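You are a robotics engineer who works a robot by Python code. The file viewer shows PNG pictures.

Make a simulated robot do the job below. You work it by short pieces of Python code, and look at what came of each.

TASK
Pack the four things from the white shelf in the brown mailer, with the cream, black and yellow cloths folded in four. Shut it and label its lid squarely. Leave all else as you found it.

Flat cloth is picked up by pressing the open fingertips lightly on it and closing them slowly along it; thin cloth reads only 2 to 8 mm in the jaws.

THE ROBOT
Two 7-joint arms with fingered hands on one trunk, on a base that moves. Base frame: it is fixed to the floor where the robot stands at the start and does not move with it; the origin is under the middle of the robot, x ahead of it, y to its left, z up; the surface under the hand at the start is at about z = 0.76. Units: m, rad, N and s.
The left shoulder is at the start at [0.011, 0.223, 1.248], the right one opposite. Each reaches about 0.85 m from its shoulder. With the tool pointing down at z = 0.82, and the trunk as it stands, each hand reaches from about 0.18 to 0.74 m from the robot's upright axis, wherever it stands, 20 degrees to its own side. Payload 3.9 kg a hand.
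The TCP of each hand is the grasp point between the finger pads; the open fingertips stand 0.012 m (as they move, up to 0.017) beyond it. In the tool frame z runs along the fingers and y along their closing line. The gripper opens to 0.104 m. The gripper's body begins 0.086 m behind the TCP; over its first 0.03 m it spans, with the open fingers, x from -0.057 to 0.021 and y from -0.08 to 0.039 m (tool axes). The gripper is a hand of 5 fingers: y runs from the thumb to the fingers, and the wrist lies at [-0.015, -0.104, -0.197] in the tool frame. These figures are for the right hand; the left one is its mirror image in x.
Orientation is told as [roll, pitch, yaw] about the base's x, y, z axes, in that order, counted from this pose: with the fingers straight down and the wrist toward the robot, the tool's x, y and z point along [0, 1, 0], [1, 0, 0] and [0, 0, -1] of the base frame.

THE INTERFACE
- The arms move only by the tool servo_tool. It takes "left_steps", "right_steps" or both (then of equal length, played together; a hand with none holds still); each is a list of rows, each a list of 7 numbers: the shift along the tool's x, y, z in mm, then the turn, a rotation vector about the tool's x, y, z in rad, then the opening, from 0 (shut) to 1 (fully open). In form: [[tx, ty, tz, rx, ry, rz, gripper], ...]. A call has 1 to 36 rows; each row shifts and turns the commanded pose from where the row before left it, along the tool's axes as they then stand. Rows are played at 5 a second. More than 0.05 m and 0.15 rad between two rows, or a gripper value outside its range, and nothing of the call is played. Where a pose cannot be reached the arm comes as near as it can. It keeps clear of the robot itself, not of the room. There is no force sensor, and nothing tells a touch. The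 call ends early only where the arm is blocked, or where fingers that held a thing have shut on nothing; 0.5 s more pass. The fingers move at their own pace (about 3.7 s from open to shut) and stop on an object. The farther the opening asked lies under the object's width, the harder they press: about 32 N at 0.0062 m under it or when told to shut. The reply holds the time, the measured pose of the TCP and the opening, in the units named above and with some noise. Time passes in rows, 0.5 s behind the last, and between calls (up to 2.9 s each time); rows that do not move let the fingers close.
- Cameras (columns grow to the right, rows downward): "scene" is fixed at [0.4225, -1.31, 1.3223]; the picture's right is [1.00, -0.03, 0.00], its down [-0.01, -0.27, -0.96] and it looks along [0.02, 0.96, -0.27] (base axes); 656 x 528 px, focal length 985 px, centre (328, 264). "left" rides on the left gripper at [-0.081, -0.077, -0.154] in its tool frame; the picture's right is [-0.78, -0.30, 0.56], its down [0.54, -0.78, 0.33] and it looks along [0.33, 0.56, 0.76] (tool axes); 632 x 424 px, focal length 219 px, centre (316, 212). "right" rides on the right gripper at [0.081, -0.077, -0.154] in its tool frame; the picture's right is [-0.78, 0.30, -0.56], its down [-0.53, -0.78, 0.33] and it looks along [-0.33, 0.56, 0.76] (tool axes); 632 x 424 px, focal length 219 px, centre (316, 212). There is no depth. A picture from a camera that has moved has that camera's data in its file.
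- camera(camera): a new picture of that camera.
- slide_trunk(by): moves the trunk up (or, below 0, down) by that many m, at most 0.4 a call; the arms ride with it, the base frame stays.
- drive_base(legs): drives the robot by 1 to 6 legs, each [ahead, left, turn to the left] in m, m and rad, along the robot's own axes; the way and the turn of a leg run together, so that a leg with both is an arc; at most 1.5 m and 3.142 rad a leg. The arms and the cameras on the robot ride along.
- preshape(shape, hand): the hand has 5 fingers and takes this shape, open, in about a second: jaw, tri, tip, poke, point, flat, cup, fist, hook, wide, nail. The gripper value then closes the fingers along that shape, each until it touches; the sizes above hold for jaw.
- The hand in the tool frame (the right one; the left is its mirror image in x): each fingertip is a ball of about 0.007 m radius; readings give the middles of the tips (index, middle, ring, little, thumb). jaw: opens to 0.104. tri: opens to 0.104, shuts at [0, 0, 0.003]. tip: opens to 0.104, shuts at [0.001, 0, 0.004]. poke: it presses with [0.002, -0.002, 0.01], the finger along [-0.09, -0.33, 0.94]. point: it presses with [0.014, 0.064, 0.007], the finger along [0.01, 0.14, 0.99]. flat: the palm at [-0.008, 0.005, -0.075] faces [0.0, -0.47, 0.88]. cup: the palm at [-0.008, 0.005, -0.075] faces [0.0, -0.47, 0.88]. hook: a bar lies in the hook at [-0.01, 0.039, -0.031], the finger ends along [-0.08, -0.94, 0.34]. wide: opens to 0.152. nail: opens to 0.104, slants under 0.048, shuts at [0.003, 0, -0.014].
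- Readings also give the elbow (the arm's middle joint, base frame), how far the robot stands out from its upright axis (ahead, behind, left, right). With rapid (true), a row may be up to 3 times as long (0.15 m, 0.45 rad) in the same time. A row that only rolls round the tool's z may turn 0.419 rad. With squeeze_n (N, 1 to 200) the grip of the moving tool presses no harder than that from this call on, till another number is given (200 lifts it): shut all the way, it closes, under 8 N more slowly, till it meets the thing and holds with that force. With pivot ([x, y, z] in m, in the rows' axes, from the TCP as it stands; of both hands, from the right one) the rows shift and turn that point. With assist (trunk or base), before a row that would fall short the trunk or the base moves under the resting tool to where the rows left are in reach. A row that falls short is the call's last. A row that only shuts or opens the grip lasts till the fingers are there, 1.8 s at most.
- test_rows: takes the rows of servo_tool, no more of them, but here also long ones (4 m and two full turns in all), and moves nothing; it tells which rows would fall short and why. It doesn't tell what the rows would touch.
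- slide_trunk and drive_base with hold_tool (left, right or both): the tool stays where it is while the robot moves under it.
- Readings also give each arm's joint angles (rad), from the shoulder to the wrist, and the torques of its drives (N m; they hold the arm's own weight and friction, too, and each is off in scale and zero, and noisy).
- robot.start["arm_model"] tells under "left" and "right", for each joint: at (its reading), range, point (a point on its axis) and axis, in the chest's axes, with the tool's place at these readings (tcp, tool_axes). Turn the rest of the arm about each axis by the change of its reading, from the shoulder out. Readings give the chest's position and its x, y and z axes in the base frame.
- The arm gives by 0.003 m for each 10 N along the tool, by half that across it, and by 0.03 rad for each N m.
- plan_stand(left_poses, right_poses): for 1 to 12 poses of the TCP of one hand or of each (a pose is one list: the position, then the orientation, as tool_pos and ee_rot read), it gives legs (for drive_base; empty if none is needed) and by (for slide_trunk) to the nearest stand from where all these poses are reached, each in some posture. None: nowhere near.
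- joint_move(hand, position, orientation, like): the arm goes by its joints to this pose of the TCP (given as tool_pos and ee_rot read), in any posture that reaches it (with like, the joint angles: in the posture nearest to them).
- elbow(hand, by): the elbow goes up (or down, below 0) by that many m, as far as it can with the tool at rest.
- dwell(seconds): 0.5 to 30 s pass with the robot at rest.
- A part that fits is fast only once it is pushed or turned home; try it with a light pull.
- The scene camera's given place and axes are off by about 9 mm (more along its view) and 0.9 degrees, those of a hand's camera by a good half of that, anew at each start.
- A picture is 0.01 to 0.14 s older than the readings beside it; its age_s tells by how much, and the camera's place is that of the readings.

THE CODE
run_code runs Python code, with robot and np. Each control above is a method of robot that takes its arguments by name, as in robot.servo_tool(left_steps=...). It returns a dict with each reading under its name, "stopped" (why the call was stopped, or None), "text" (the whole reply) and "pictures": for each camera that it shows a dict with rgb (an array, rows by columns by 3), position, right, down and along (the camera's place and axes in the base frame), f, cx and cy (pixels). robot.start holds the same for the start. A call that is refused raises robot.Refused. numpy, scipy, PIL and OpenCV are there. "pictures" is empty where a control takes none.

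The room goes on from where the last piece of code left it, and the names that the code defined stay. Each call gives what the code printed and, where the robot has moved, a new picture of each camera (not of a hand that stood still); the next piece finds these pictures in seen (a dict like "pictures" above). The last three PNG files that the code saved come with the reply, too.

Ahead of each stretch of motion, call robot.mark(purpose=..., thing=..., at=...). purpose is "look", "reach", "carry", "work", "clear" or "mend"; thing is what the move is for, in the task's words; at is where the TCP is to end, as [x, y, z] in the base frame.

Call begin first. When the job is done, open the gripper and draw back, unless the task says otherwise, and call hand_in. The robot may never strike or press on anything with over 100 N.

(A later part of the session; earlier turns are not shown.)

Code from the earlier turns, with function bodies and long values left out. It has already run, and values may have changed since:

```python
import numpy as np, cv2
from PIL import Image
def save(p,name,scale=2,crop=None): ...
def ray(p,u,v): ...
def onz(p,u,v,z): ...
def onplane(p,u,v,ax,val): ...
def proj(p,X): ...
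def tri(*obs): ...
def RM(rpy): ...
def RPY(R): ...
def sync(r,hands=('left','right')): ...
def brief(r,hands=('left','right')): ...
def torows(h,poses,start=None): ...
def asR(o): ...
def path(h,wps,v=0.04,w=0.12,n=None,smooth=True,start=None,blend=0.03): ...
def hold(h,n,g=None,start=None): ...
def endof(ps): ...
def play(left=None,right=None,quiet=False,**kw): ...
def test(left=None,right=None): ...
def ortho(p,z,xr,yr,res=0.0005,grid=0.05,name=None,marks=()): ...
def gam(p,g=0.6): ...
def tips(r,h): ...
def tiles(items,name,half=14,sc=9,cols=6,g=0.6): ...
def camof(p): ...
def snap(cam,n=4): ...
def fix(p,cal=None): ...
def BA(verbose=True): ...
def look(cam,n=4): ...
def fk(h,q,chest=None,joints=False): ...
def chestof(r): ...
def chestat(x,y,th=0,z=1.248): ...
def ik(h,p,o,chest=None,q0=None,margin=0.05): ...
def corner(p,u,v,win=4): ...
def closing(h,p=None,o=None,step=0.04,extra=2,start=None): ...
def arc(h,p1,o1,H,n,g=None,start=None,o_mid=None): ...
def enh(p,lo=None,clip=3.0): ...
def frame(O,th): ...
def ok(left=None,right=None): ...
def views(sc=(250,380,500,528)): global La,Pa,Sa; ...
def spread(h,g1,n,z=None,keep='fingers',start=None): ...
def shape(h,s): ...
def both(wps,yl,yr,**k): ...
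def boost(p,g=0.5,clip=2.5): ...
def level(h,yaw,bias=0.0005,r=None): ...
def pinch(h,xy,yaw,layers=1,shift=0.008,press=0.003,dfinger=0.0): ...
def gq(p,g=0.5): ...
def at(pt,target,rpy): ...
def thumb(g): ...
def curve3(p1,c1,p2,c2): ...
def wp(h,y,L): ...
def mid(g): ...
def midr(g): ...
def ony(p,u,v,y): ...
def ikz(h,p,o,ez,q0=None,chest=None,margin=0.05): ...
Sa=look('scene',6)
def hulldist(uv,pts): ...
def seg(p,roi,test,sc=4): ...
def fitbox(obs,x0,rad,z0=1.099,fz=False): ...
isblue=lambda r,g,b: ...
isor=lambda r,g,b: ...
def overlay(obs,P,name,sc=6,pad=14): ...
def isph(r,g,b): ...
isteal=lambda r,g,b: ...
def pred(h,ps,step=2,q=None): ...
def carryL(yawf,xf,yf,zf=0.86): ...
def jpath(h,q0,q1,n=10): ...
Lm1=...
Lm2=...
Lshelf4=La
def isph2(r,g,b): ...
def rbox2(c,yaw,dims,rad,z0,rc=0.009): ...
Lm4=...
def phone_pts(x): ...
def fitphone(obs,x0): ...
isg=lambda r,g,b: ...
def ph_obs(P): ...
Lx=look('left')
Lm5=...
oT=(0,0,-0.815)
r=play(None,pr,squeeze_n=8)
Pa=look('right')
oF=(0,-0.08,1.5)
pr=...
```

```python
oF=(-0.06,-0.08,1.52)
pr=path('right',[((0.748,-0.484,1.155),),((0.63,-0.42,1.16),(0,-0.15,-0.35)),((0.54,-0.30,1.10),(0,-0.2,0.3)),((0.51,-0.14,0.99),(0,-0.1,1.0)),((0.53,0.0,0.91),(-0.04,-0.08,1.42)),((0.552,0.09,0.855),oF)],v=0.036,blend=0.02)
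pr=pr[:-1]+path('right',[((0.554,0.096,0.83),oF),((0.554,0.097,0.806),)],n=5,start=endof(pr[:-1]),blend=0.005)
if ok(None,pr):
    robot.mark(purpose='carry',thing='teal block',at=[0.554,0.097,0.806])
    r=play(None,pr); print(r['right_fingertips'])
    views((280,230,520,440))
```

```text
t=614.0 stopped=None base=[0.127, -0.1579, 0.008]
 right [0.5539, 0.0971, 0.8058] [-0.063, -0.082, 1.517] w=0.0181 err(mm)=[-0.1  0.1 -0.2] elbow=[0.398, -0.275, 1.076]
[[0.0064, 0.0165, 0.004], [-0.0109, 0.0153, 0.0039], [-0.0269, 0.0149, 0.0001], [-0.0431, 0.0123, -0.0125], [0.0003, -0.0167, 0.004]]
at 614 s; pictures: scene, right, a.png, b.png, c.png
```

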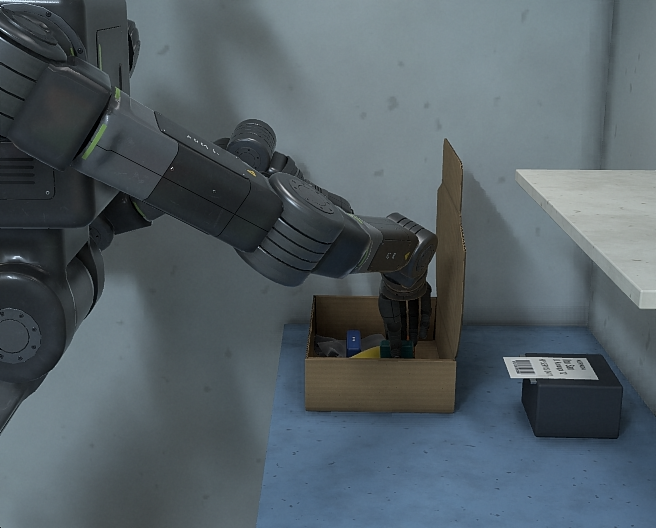

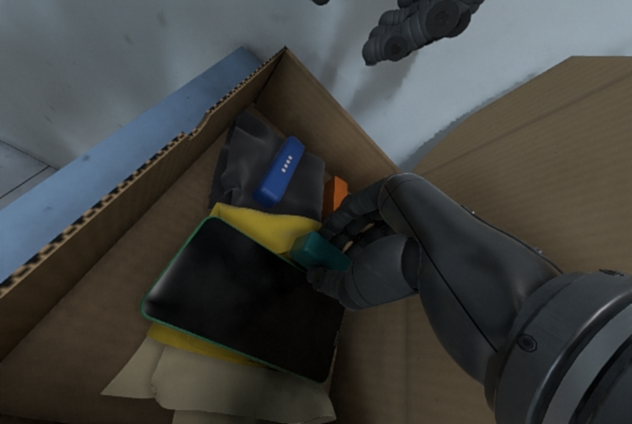

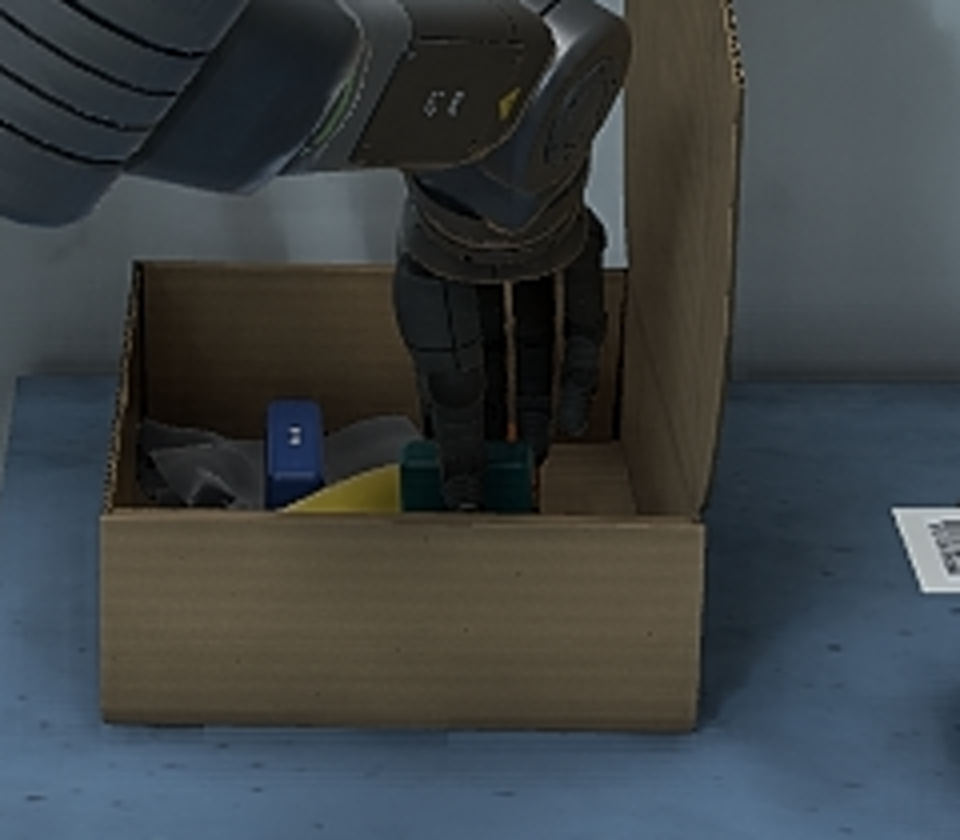

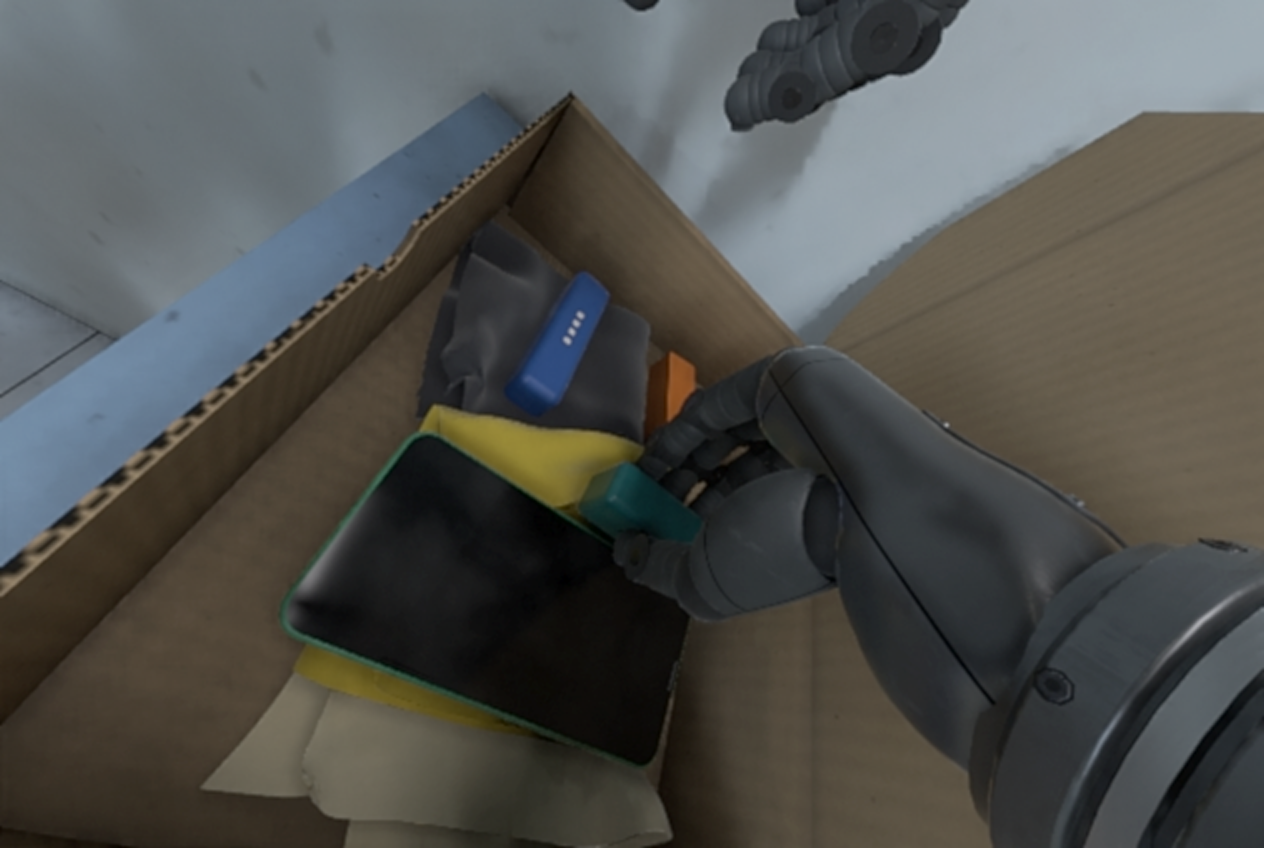

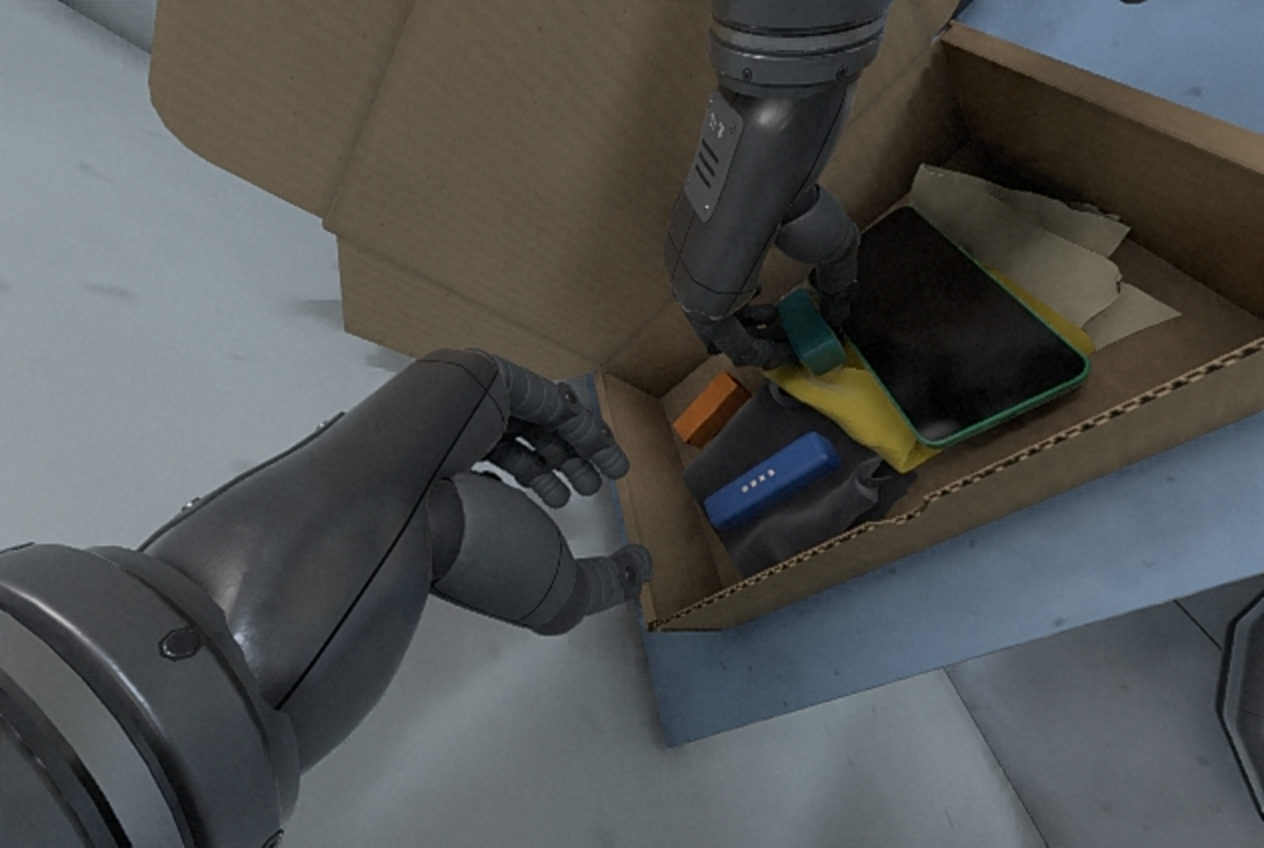

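```python
Rm1=Pa; Sm1=Sa
A,e=tri((Lm1,151,173.5),(Lm2,87.5,181.5),(Lm4,160.5,113)); print('left crease corner',np.round(A,4),e)
B,e=tri((Lm1,151,213.5),(Lm2,93.5,236),(Lm4,172,166),(Rm1,572.5,56)); print('left dust top outer',np.round(B,4),e)
C,e=tri((Lm1,416.5,145),(Lm2,393.5,116.5),(Lm4,470,16.5)); print('right hinge',np.round(C,4),e)
def onplane(p,u,v,p0,n):
    o,d=ray(p,u,v); return o+d*((np.array(p0)-o)@n)/(d@n)
def plane_view(p,p0,e1,e2,ar,br,res=0.0004,name=None,grid=0.02,g=0.7):
    a=np.arange(ar[1],ar[0],-res); b=np.arange(br[1],br[0],-res)
    Bm,Am=np.meshgrid(b,a,indexing='ij'); W=np.array(p0)+Am[...,None]*e1+Bm[...,None]*e2
    uv=proj(p,W.reshape(-1,3)).reshape(*Am.shape,2).astype(np.float32)
    uv[((W-np.array(p['position']))@np.array(p['along']))<=0]=-10
    im=np.ascontiguousarray(cv2.remap(gq(p,g)['rgb'],uv[...,0]-0.5,uv[...,1]-0.5,cv2.INTER_CUBIC)); ov=im.copy()
    for x in np.arange(np.ceil(br[0]/grid)*grid,br[1],grid):
        i=int(round((br[1]-x)/res)); cv2.line(ov,(0,i),(im.shape[1],i),(255,255,255),1)
        for I in (im,ov): cv2.putText(I,'%.2f'%x,(2,i-2),0,0.4,(255,255,0),1)
    for y in np.arange(np.ceil(ar[0]/grid)*grid,ar[1],grid):
        j=int(round((ar[1]-y)/res)); cv2.line(ov,(j,0),(j,im.shape[0]),(255,255,255),1)
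        for I in (im,ov): cv2.putText(I,'%.2f'%y,(j+2,12),0,0.4,(255,255,0),1)
    im=cv2.addWeighted(im,0.85,ov,0.15,0)
    if name: Image.fromarray(im).save(name)
    return im
e1=np.array([np.sin(0.04),np.cos(0.04),0]); e2=np.array([0,0,1.0]); p0=np.array([0.622,0,0])
plane_view(Lm1,p0,e1,e2,(-0.13,0.34),(0.81,1.11),0.0004,'a.png')
plane_view(Lshelf4,p0,e1,e2,(-0.13,0.34),(0.81,1.11),0.0004,'b.png')
plane_view(Rm1,p0,e1,e2,(-0.13,0.34),(0.81,1.11),0.0004,'c.png')
```

```text
left crease corner [0.631  0.2303 1.0375] [array([0.1, 0.1]), array([-0.5, -0.2]), array([0.3, 0.1])]
left dust top outer [0.6399 0.3026 1.0057] [array([-0.4, -0.8]), array([ 0.4, -0.3]), array([0.7, 0.9]), array([ 0.3, -0.7])]
right hinge [ 0.6282 -0.0463  0.8307] [array([-0.8, -0.3]), array([-0.5, -0. ]), array([ 1.8, -0. ])]
at 614 s; pictures: a.png, b.png, c.png
```

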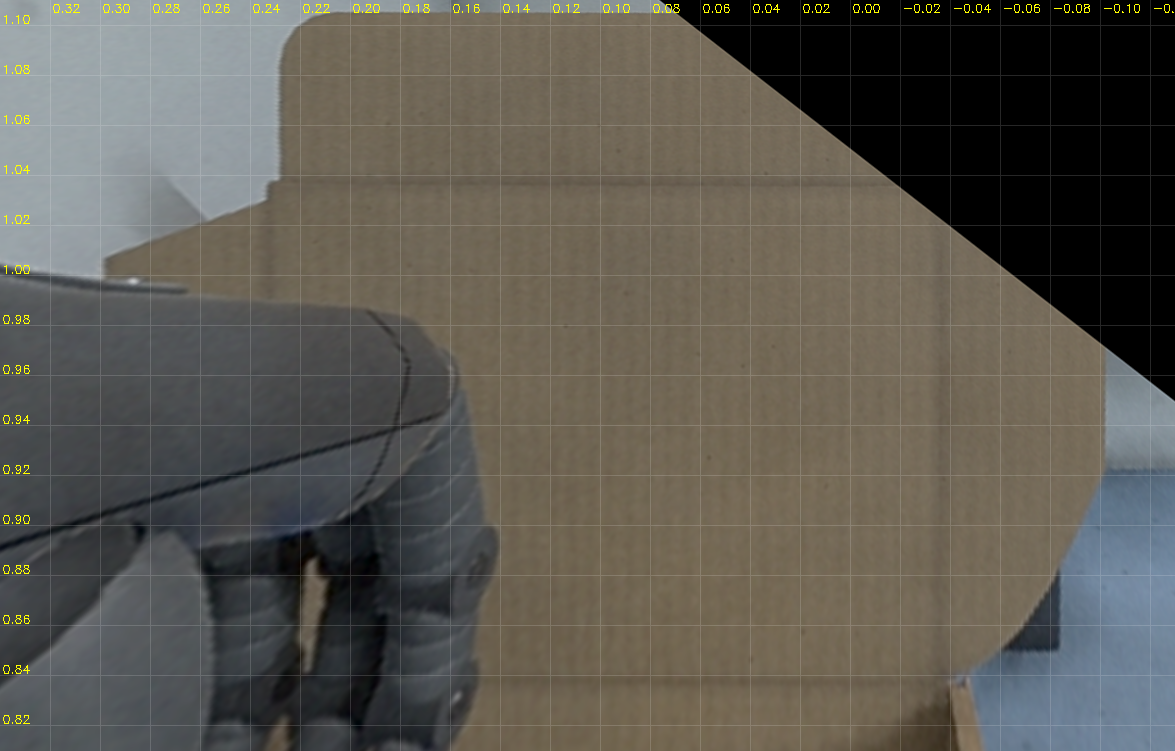

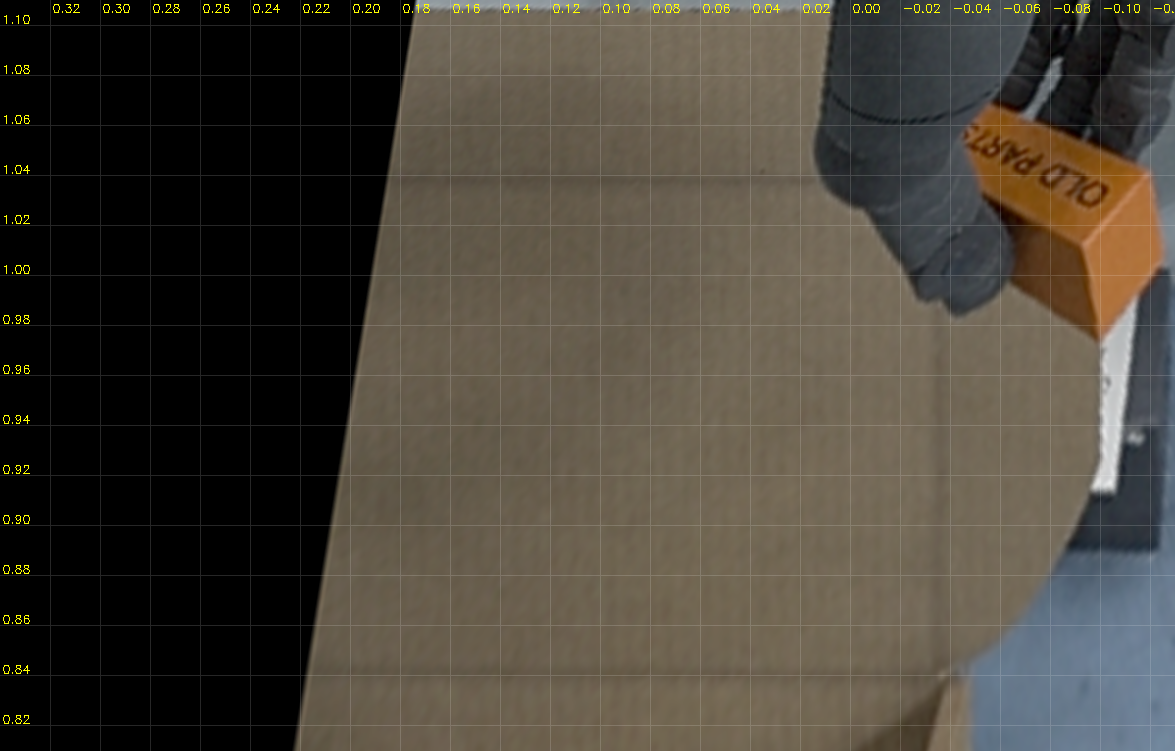

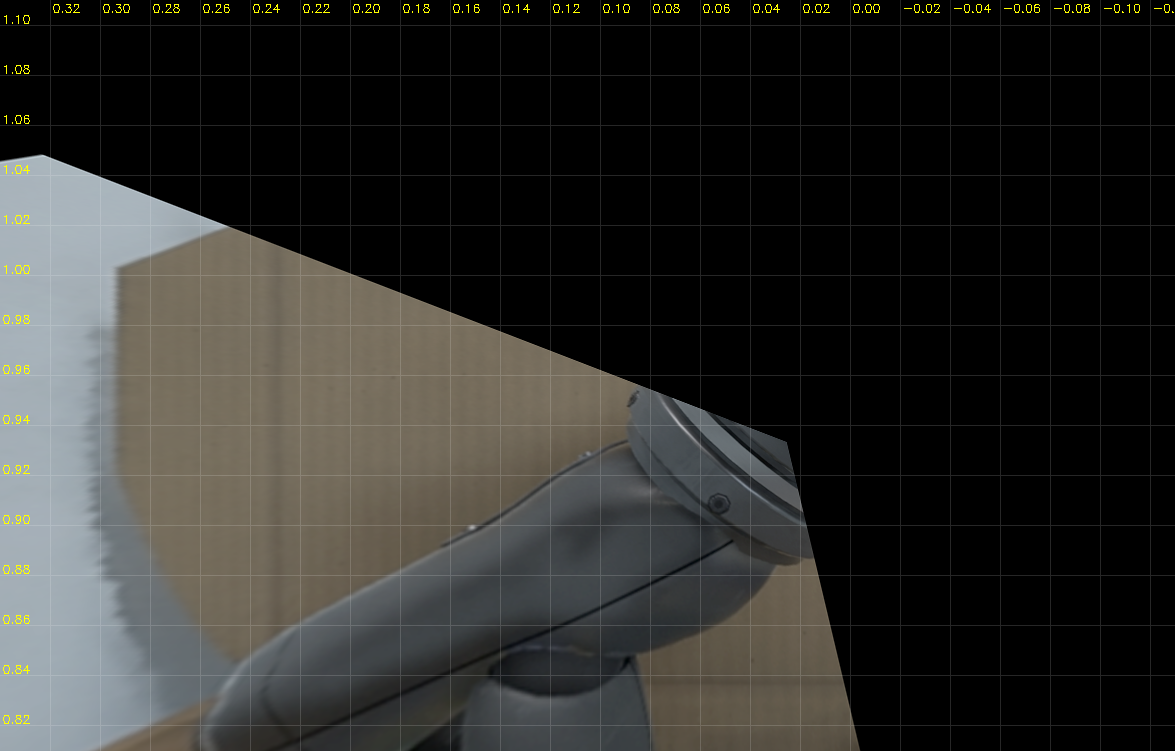

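```python
MD=dict(hw=0.134,L=0.200,zh=0.837,dd=0.066,td=0.067,wi=0.137,wo=0.147,D=0.203,zr=0.838)
DUST=np.array([(0,0.001),(0.02,0.011),(0.04,0.033),(0.055,0.058),(0.066,0.083),(0.066,0.170),(0,0.193)])
def frames(s):
    x,y,yaw,th,fl,fr,ps=s
    X=np.array([np.cos(yaw),np.sin(yaw),0]);Y=np.array([-np.sin(yaw),np.cos(yaw),0]);Z=np.array([0,0,1.0])
    O=np.array([x,y,MD['zh']]); up=Z*np.cos(th)-X*np.sin(th); w=-X*np.cos(th)-Z*np.sin(th)
    return O,X,Y,Z,up,w
def dustpt(s,side,d,h,off=0.0):
    O,X,Y,Z,up,w=frames(s); f=s[4] if side>0 else s[5]
    dv=side*Y*np.cos(f)+w*np.sin(f); nv=side*Y*np.sin(f)-w*np.cos(f)
    return O+side*Y*MD['hw']+up*h+dv*d+nv*off
def tuckpt(s,a,d,off=0.0):
    O,X,Y,Z,up,w=frames(s); p=s[6]; dv=up*np.cos(p)+w*np.sin(p); nv=up*np.sin(p)-w*np.cos(p)
    return O+up*MD['L']+Y*a+dv*d+nv*off
def lidpt(s,a,h,off=0.0):
    O,X,Y,Z,up,w=frames(s); return O+Y*a+up*h-w*off
def boxpt(s,f,a,z):
    O,X,Y,Z,up,w=frames(s); p=O-X*f+Y*a; p[2]=z; return p
def wire(s):
    m=MD; W=[]
    W.append([lidpt(s,*q) for q in [(-m['hw'],0),(m['hw'],0),(m['hw'],m['L']),(-m['hw'],m['L']),(-m['hw'],0)]])
    for sd in (1,-1): W.append([dustpt(s,sd,d,h) for d,h in DUST])
    t=m['td'];h=0.130
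    W.append([tuckpt(s,*q) for q in [(-h,0),(-h,t-0.02),(-h+0.006,t-0.006),(-h+0.02,t),(h-0.02,t),(h-0.006,t-0.006),(h,t-0.02),(h,0)]])
    for z in (m['zr'],0.76): W.append([boxpt(s,f,a,z) for f,a in [(0,m['wo']),(m['D'],m['wo']),(m['D'],-m['wo']),(0,-m['wo'])]])
    for a in (1,-1):
        W.append([boxpt(s,0,a*m['wi'],m['zr']),boxpt(s,m['D'],a*m['wi'],m['zr'])])
        for f in (0,m['D']): W.append([boxpt(s,f,a*m['wo'],0.76),boxpt(s,f,a*m['wo'],m['zr'])])
    return [np.array(w) for w in W]
def draw(p,s,name=None,sc=2,crop=None,g=0.7,pts=()):
    im=gq(p,g)['rgb']; H,W_=im.shape[:2]; x0,y0,x1,y1=crop or (0,0,W_,H)
    im=cv2.resize(np.ascontiguousarray(im[y0:y1,x0:x1]),None,fx=sc,fy=sc,interpolation=cv2.INTER_CUBIC); ov=im.copy()
    if s is not None:
        for k,w in enumerate(wire(s)):
            w=np.vstack([np.linspace(w[i],w[i+1],8) for i in range(len(w)-1)])
            w=w[((w-np.array(p['position']))@np.array(p['along']))>0.02]
            if len(w)>1: cv2.polylines(ov,[np.round((proj(p,w)-[x0,y0])*sc*16).clip(-1e6,1e6).astype(np.int32)],False,(255,255,0) if k<4 else (0,255,255),1,cv2.LINE_AA,4)
    im=cv2.addWeighted(im,0.45,ov,0.55,0)
    for q in pts: cv2.circle(im,tuple(int(v) for v in (proj(p,q)-[x0,y0])*sc),3,(255,0,0),1)
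    if name: Image.fromarray(im).save(name)
    return im
S0=np.array([0.626,0.098,-0.04,0,0,0,0])
Sx=look('scene',6)
draw(Sx,S0,'a.png',4,(285,125,495,425)); draw(Lm5,S0,'b.png'); draw(Rm1,S0,'c.png')
print('table FL corner',tri((Lm5,333.5,373.5),(Rm1,242.5,46.5),(Sx,284.5,324)),onz(Lm5,333.5,373.5,0.76),onz(Rm1,242.5,46.5,0.76))
print('wall foot',[np.round(onz(Sx,u,v,0.76),4) for u,v in [(284.5,324),(480,325.7),(587,326.7)]],onz(Lm5,315,312,0.76),onz(Rm1,260,61,0.76))
```

```text
table FL corner (array([0.3815, 0.3332, 0.7599]), [array([-0.1, -0.4]), array([-0.3, -1.4]), array([0.4, 0.6])]) [0.3811 0.3331 0.76  ] [0.383  0.3308 0.76  ]
wall foot [array([0.3808, 0.3361, 0.76  ]), array([0.7234, 0.3249, 0.76  ]), array([0.9103, 0.3185, 0.76  ])] [0.4669 0.3426 0.76  ] [0.4084 0.3347 0.76  ]
at 614 s; pictures: a.png, b.png, c.png
```

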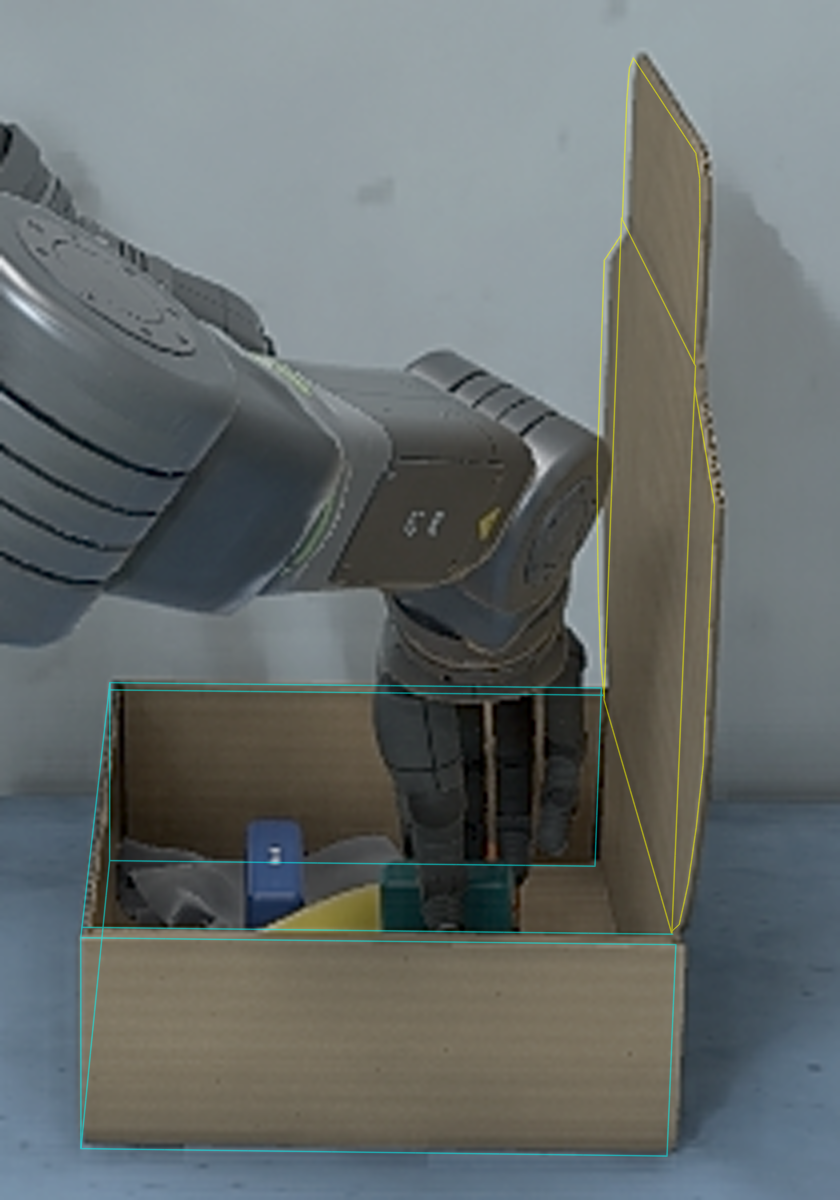

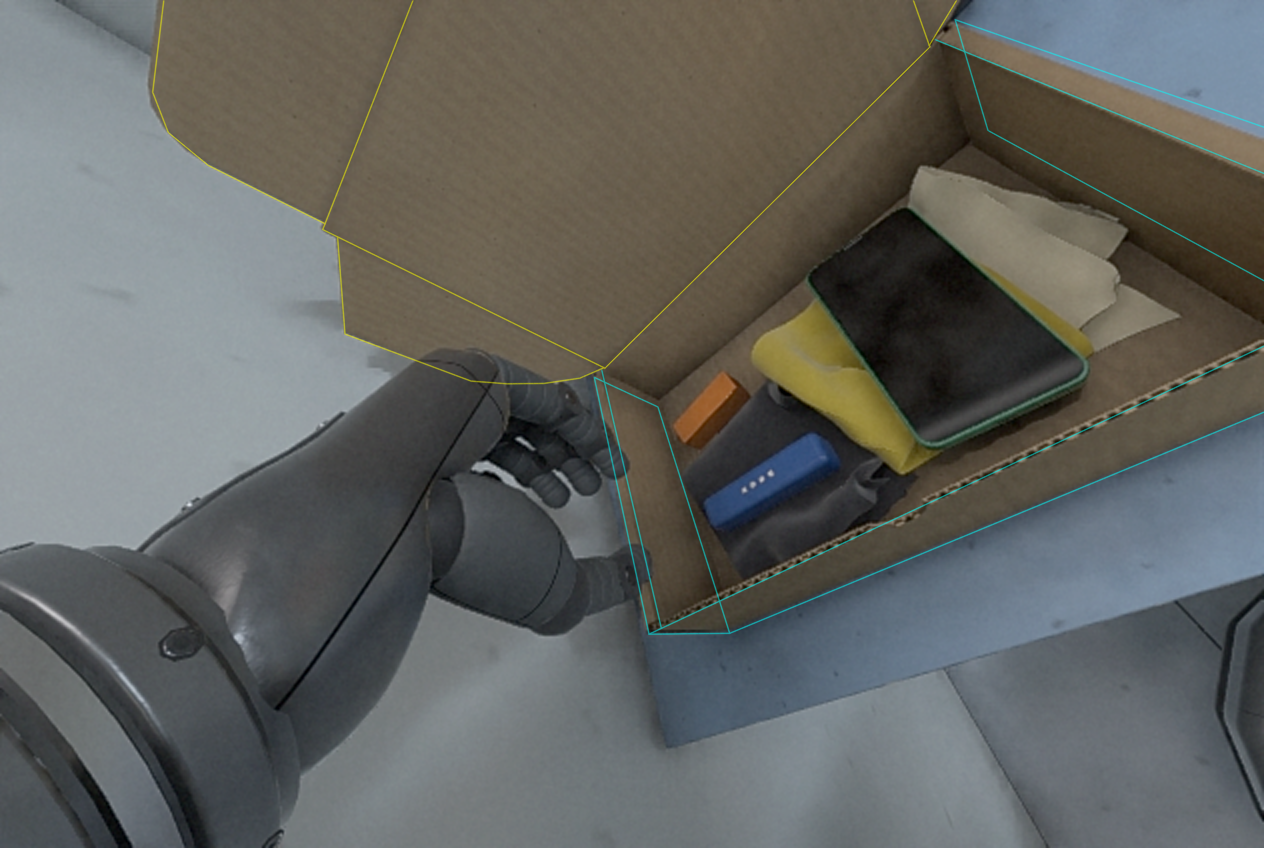

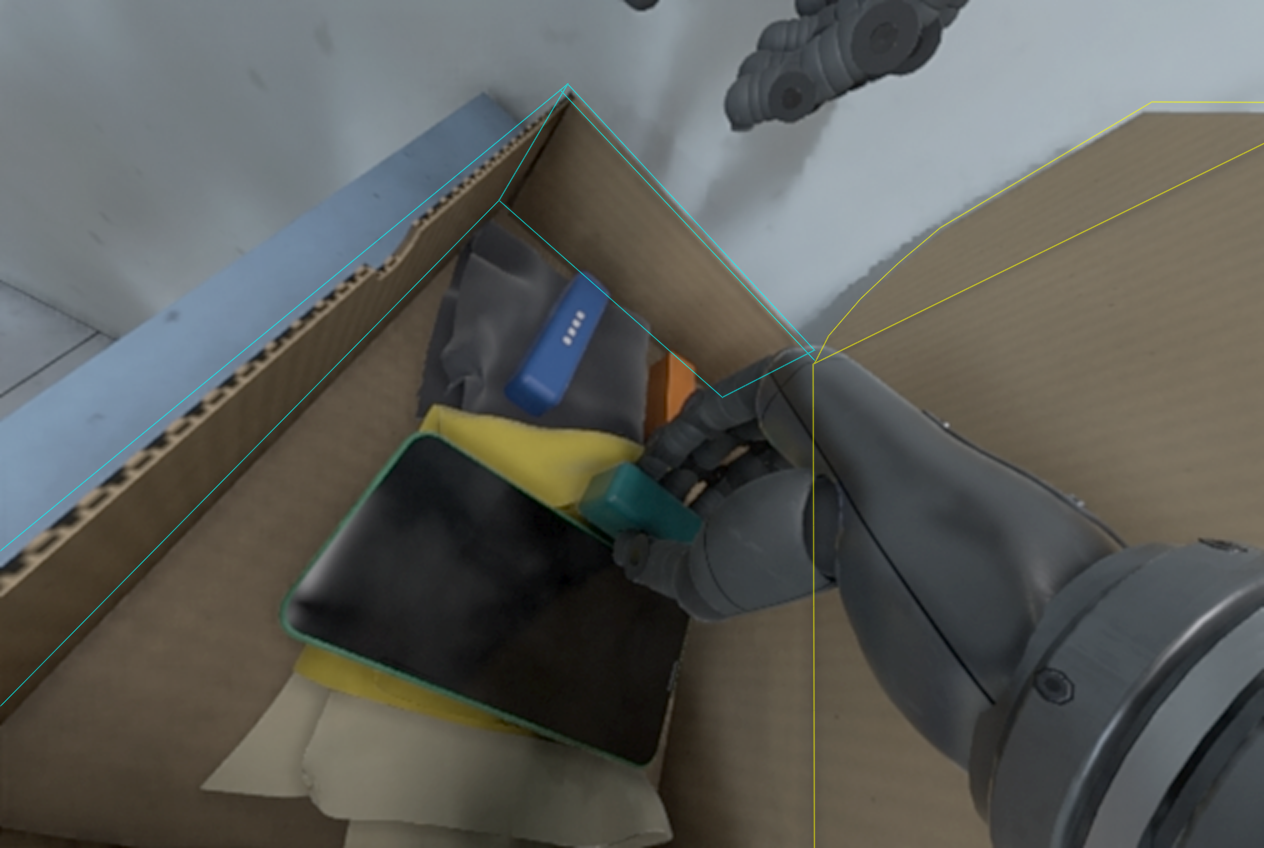

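```python
robot.mark(purpose='clear',thing='teal block',at=[0.551,0.095,0.836])
pr=path('right',[((0.554,0.097,0.8035),)],n=1)
pr+=hold('right',2,0.28,start=endof(pr))
pr+=path('right',[((0.551,0.096,0.838),(-0.04,-0.04,1.52))],n=4,start=endof(pr))
r=play(None,pr); print(r['right_fingertips'])
La=look('left'); save(gam(La,0.7),'a.png',3,(300,40,632,340))
```

```text
t=616.6 stopped=None base=[0.127, -0.1579, 0.008]
 right [0.5513, 0.096, 0.8384] [-0.042, -0.035, 1.52] w=0.0273 err(mm)=[0.3 0.  0.4] elbow=[0.412, -0.279, 1.098]
[[0.0059, 0.0208, 0.0042], [-0.012, 0.0216, 0.0042], [-0.0269, 0.0224, 0.0003], [-0.0435, 0.0242, -0.0112], [-0.0008, -0.0222, 0.0031]]
at 617 s; pictures: scene, right, a.png
```

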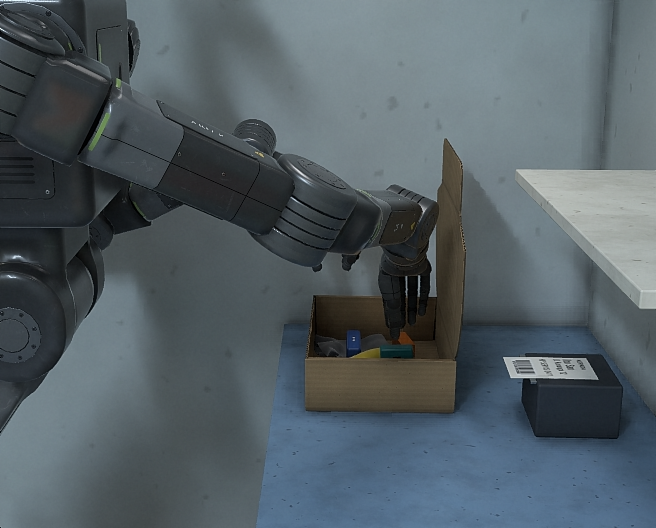

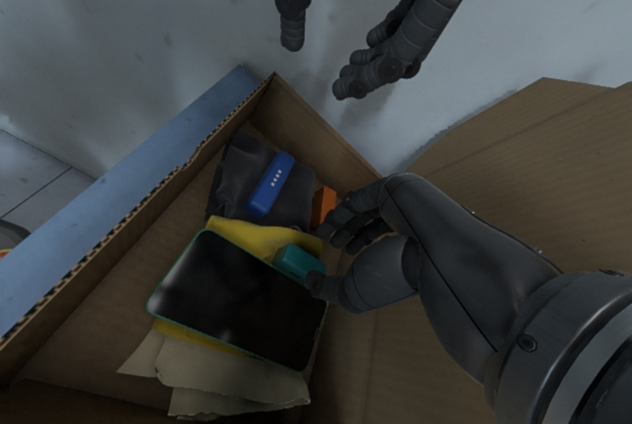

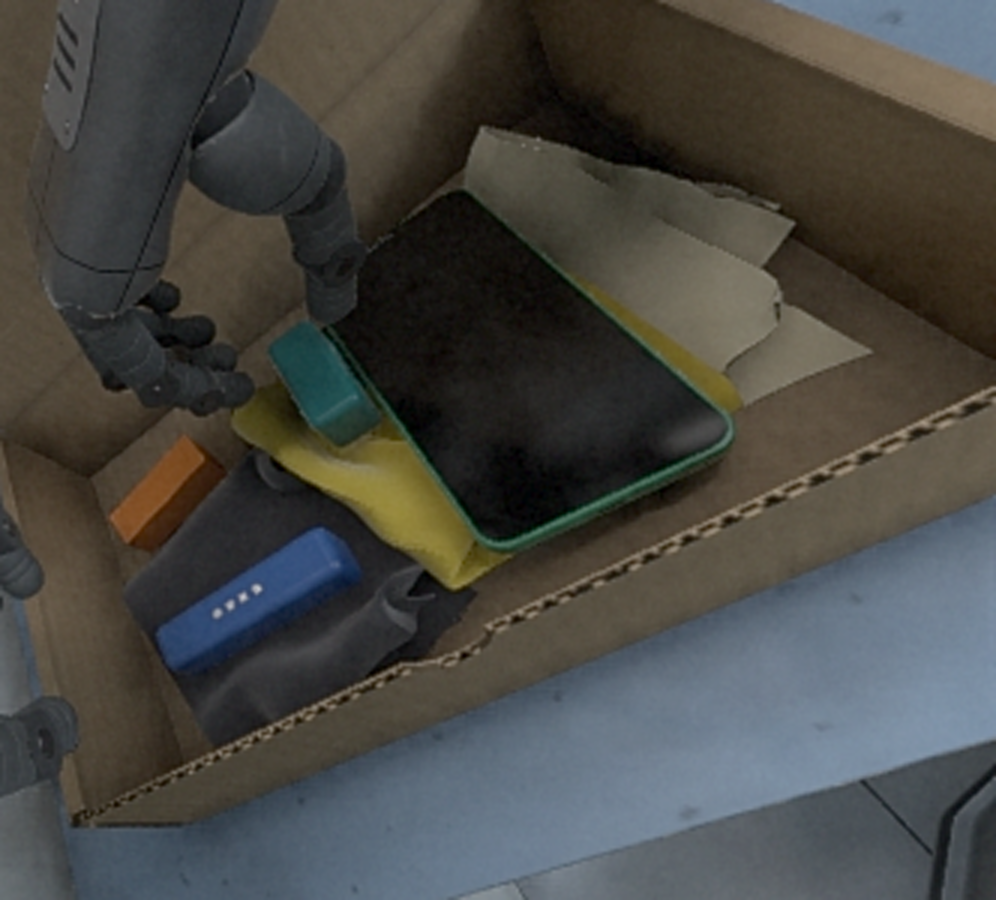

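```python
robot.mark(purpose='work',thing='brown mailer',at=[0.529,-0.038,0.823])
pr=path('right',[((0.54,0.05,0.834),(0,0,1.53)),((0.533,0.012,0.823),)],v=0.025)[:-1]
pr+=path('right',[((0.532,0.002,0.823),(0,0,1.53)),((0.529,-0.038,0.823),)],v=0.009,start=endof(pr),blend=0.004)
pr+=path('right',[((0.529,-0.033,0.835),),((0.52,-0.04,0.875),(0,0,1.45))],v=0.022,start=endof(pr),blend=0.004)
if ok(None,pr):
    r=play(None,pr)
    Pa=look('right');La=look('left');Sa=look('scene')
    S1=S0+[-0.003,-0.039,0,0,0,0,0]
    draw(Sa,S1,'a.png',4,(285,125,495,435)); draw(La,S1,'b.png'); draw(Pa,S1,'c.png')
```

```text
t=620.9 stopped=None base=[0.127, -0.1579, 0.008]
 right [0.5203, -0.0402, 0.8756] [0.002, 0.0, 1.452] w=0.0294 err(mm)=[ 0.3 -0.2  0.6] elbow=[0.431, -0.434, 1.11]
at 621 s; pictures: scene, right, a.png, b.png, c.png
```

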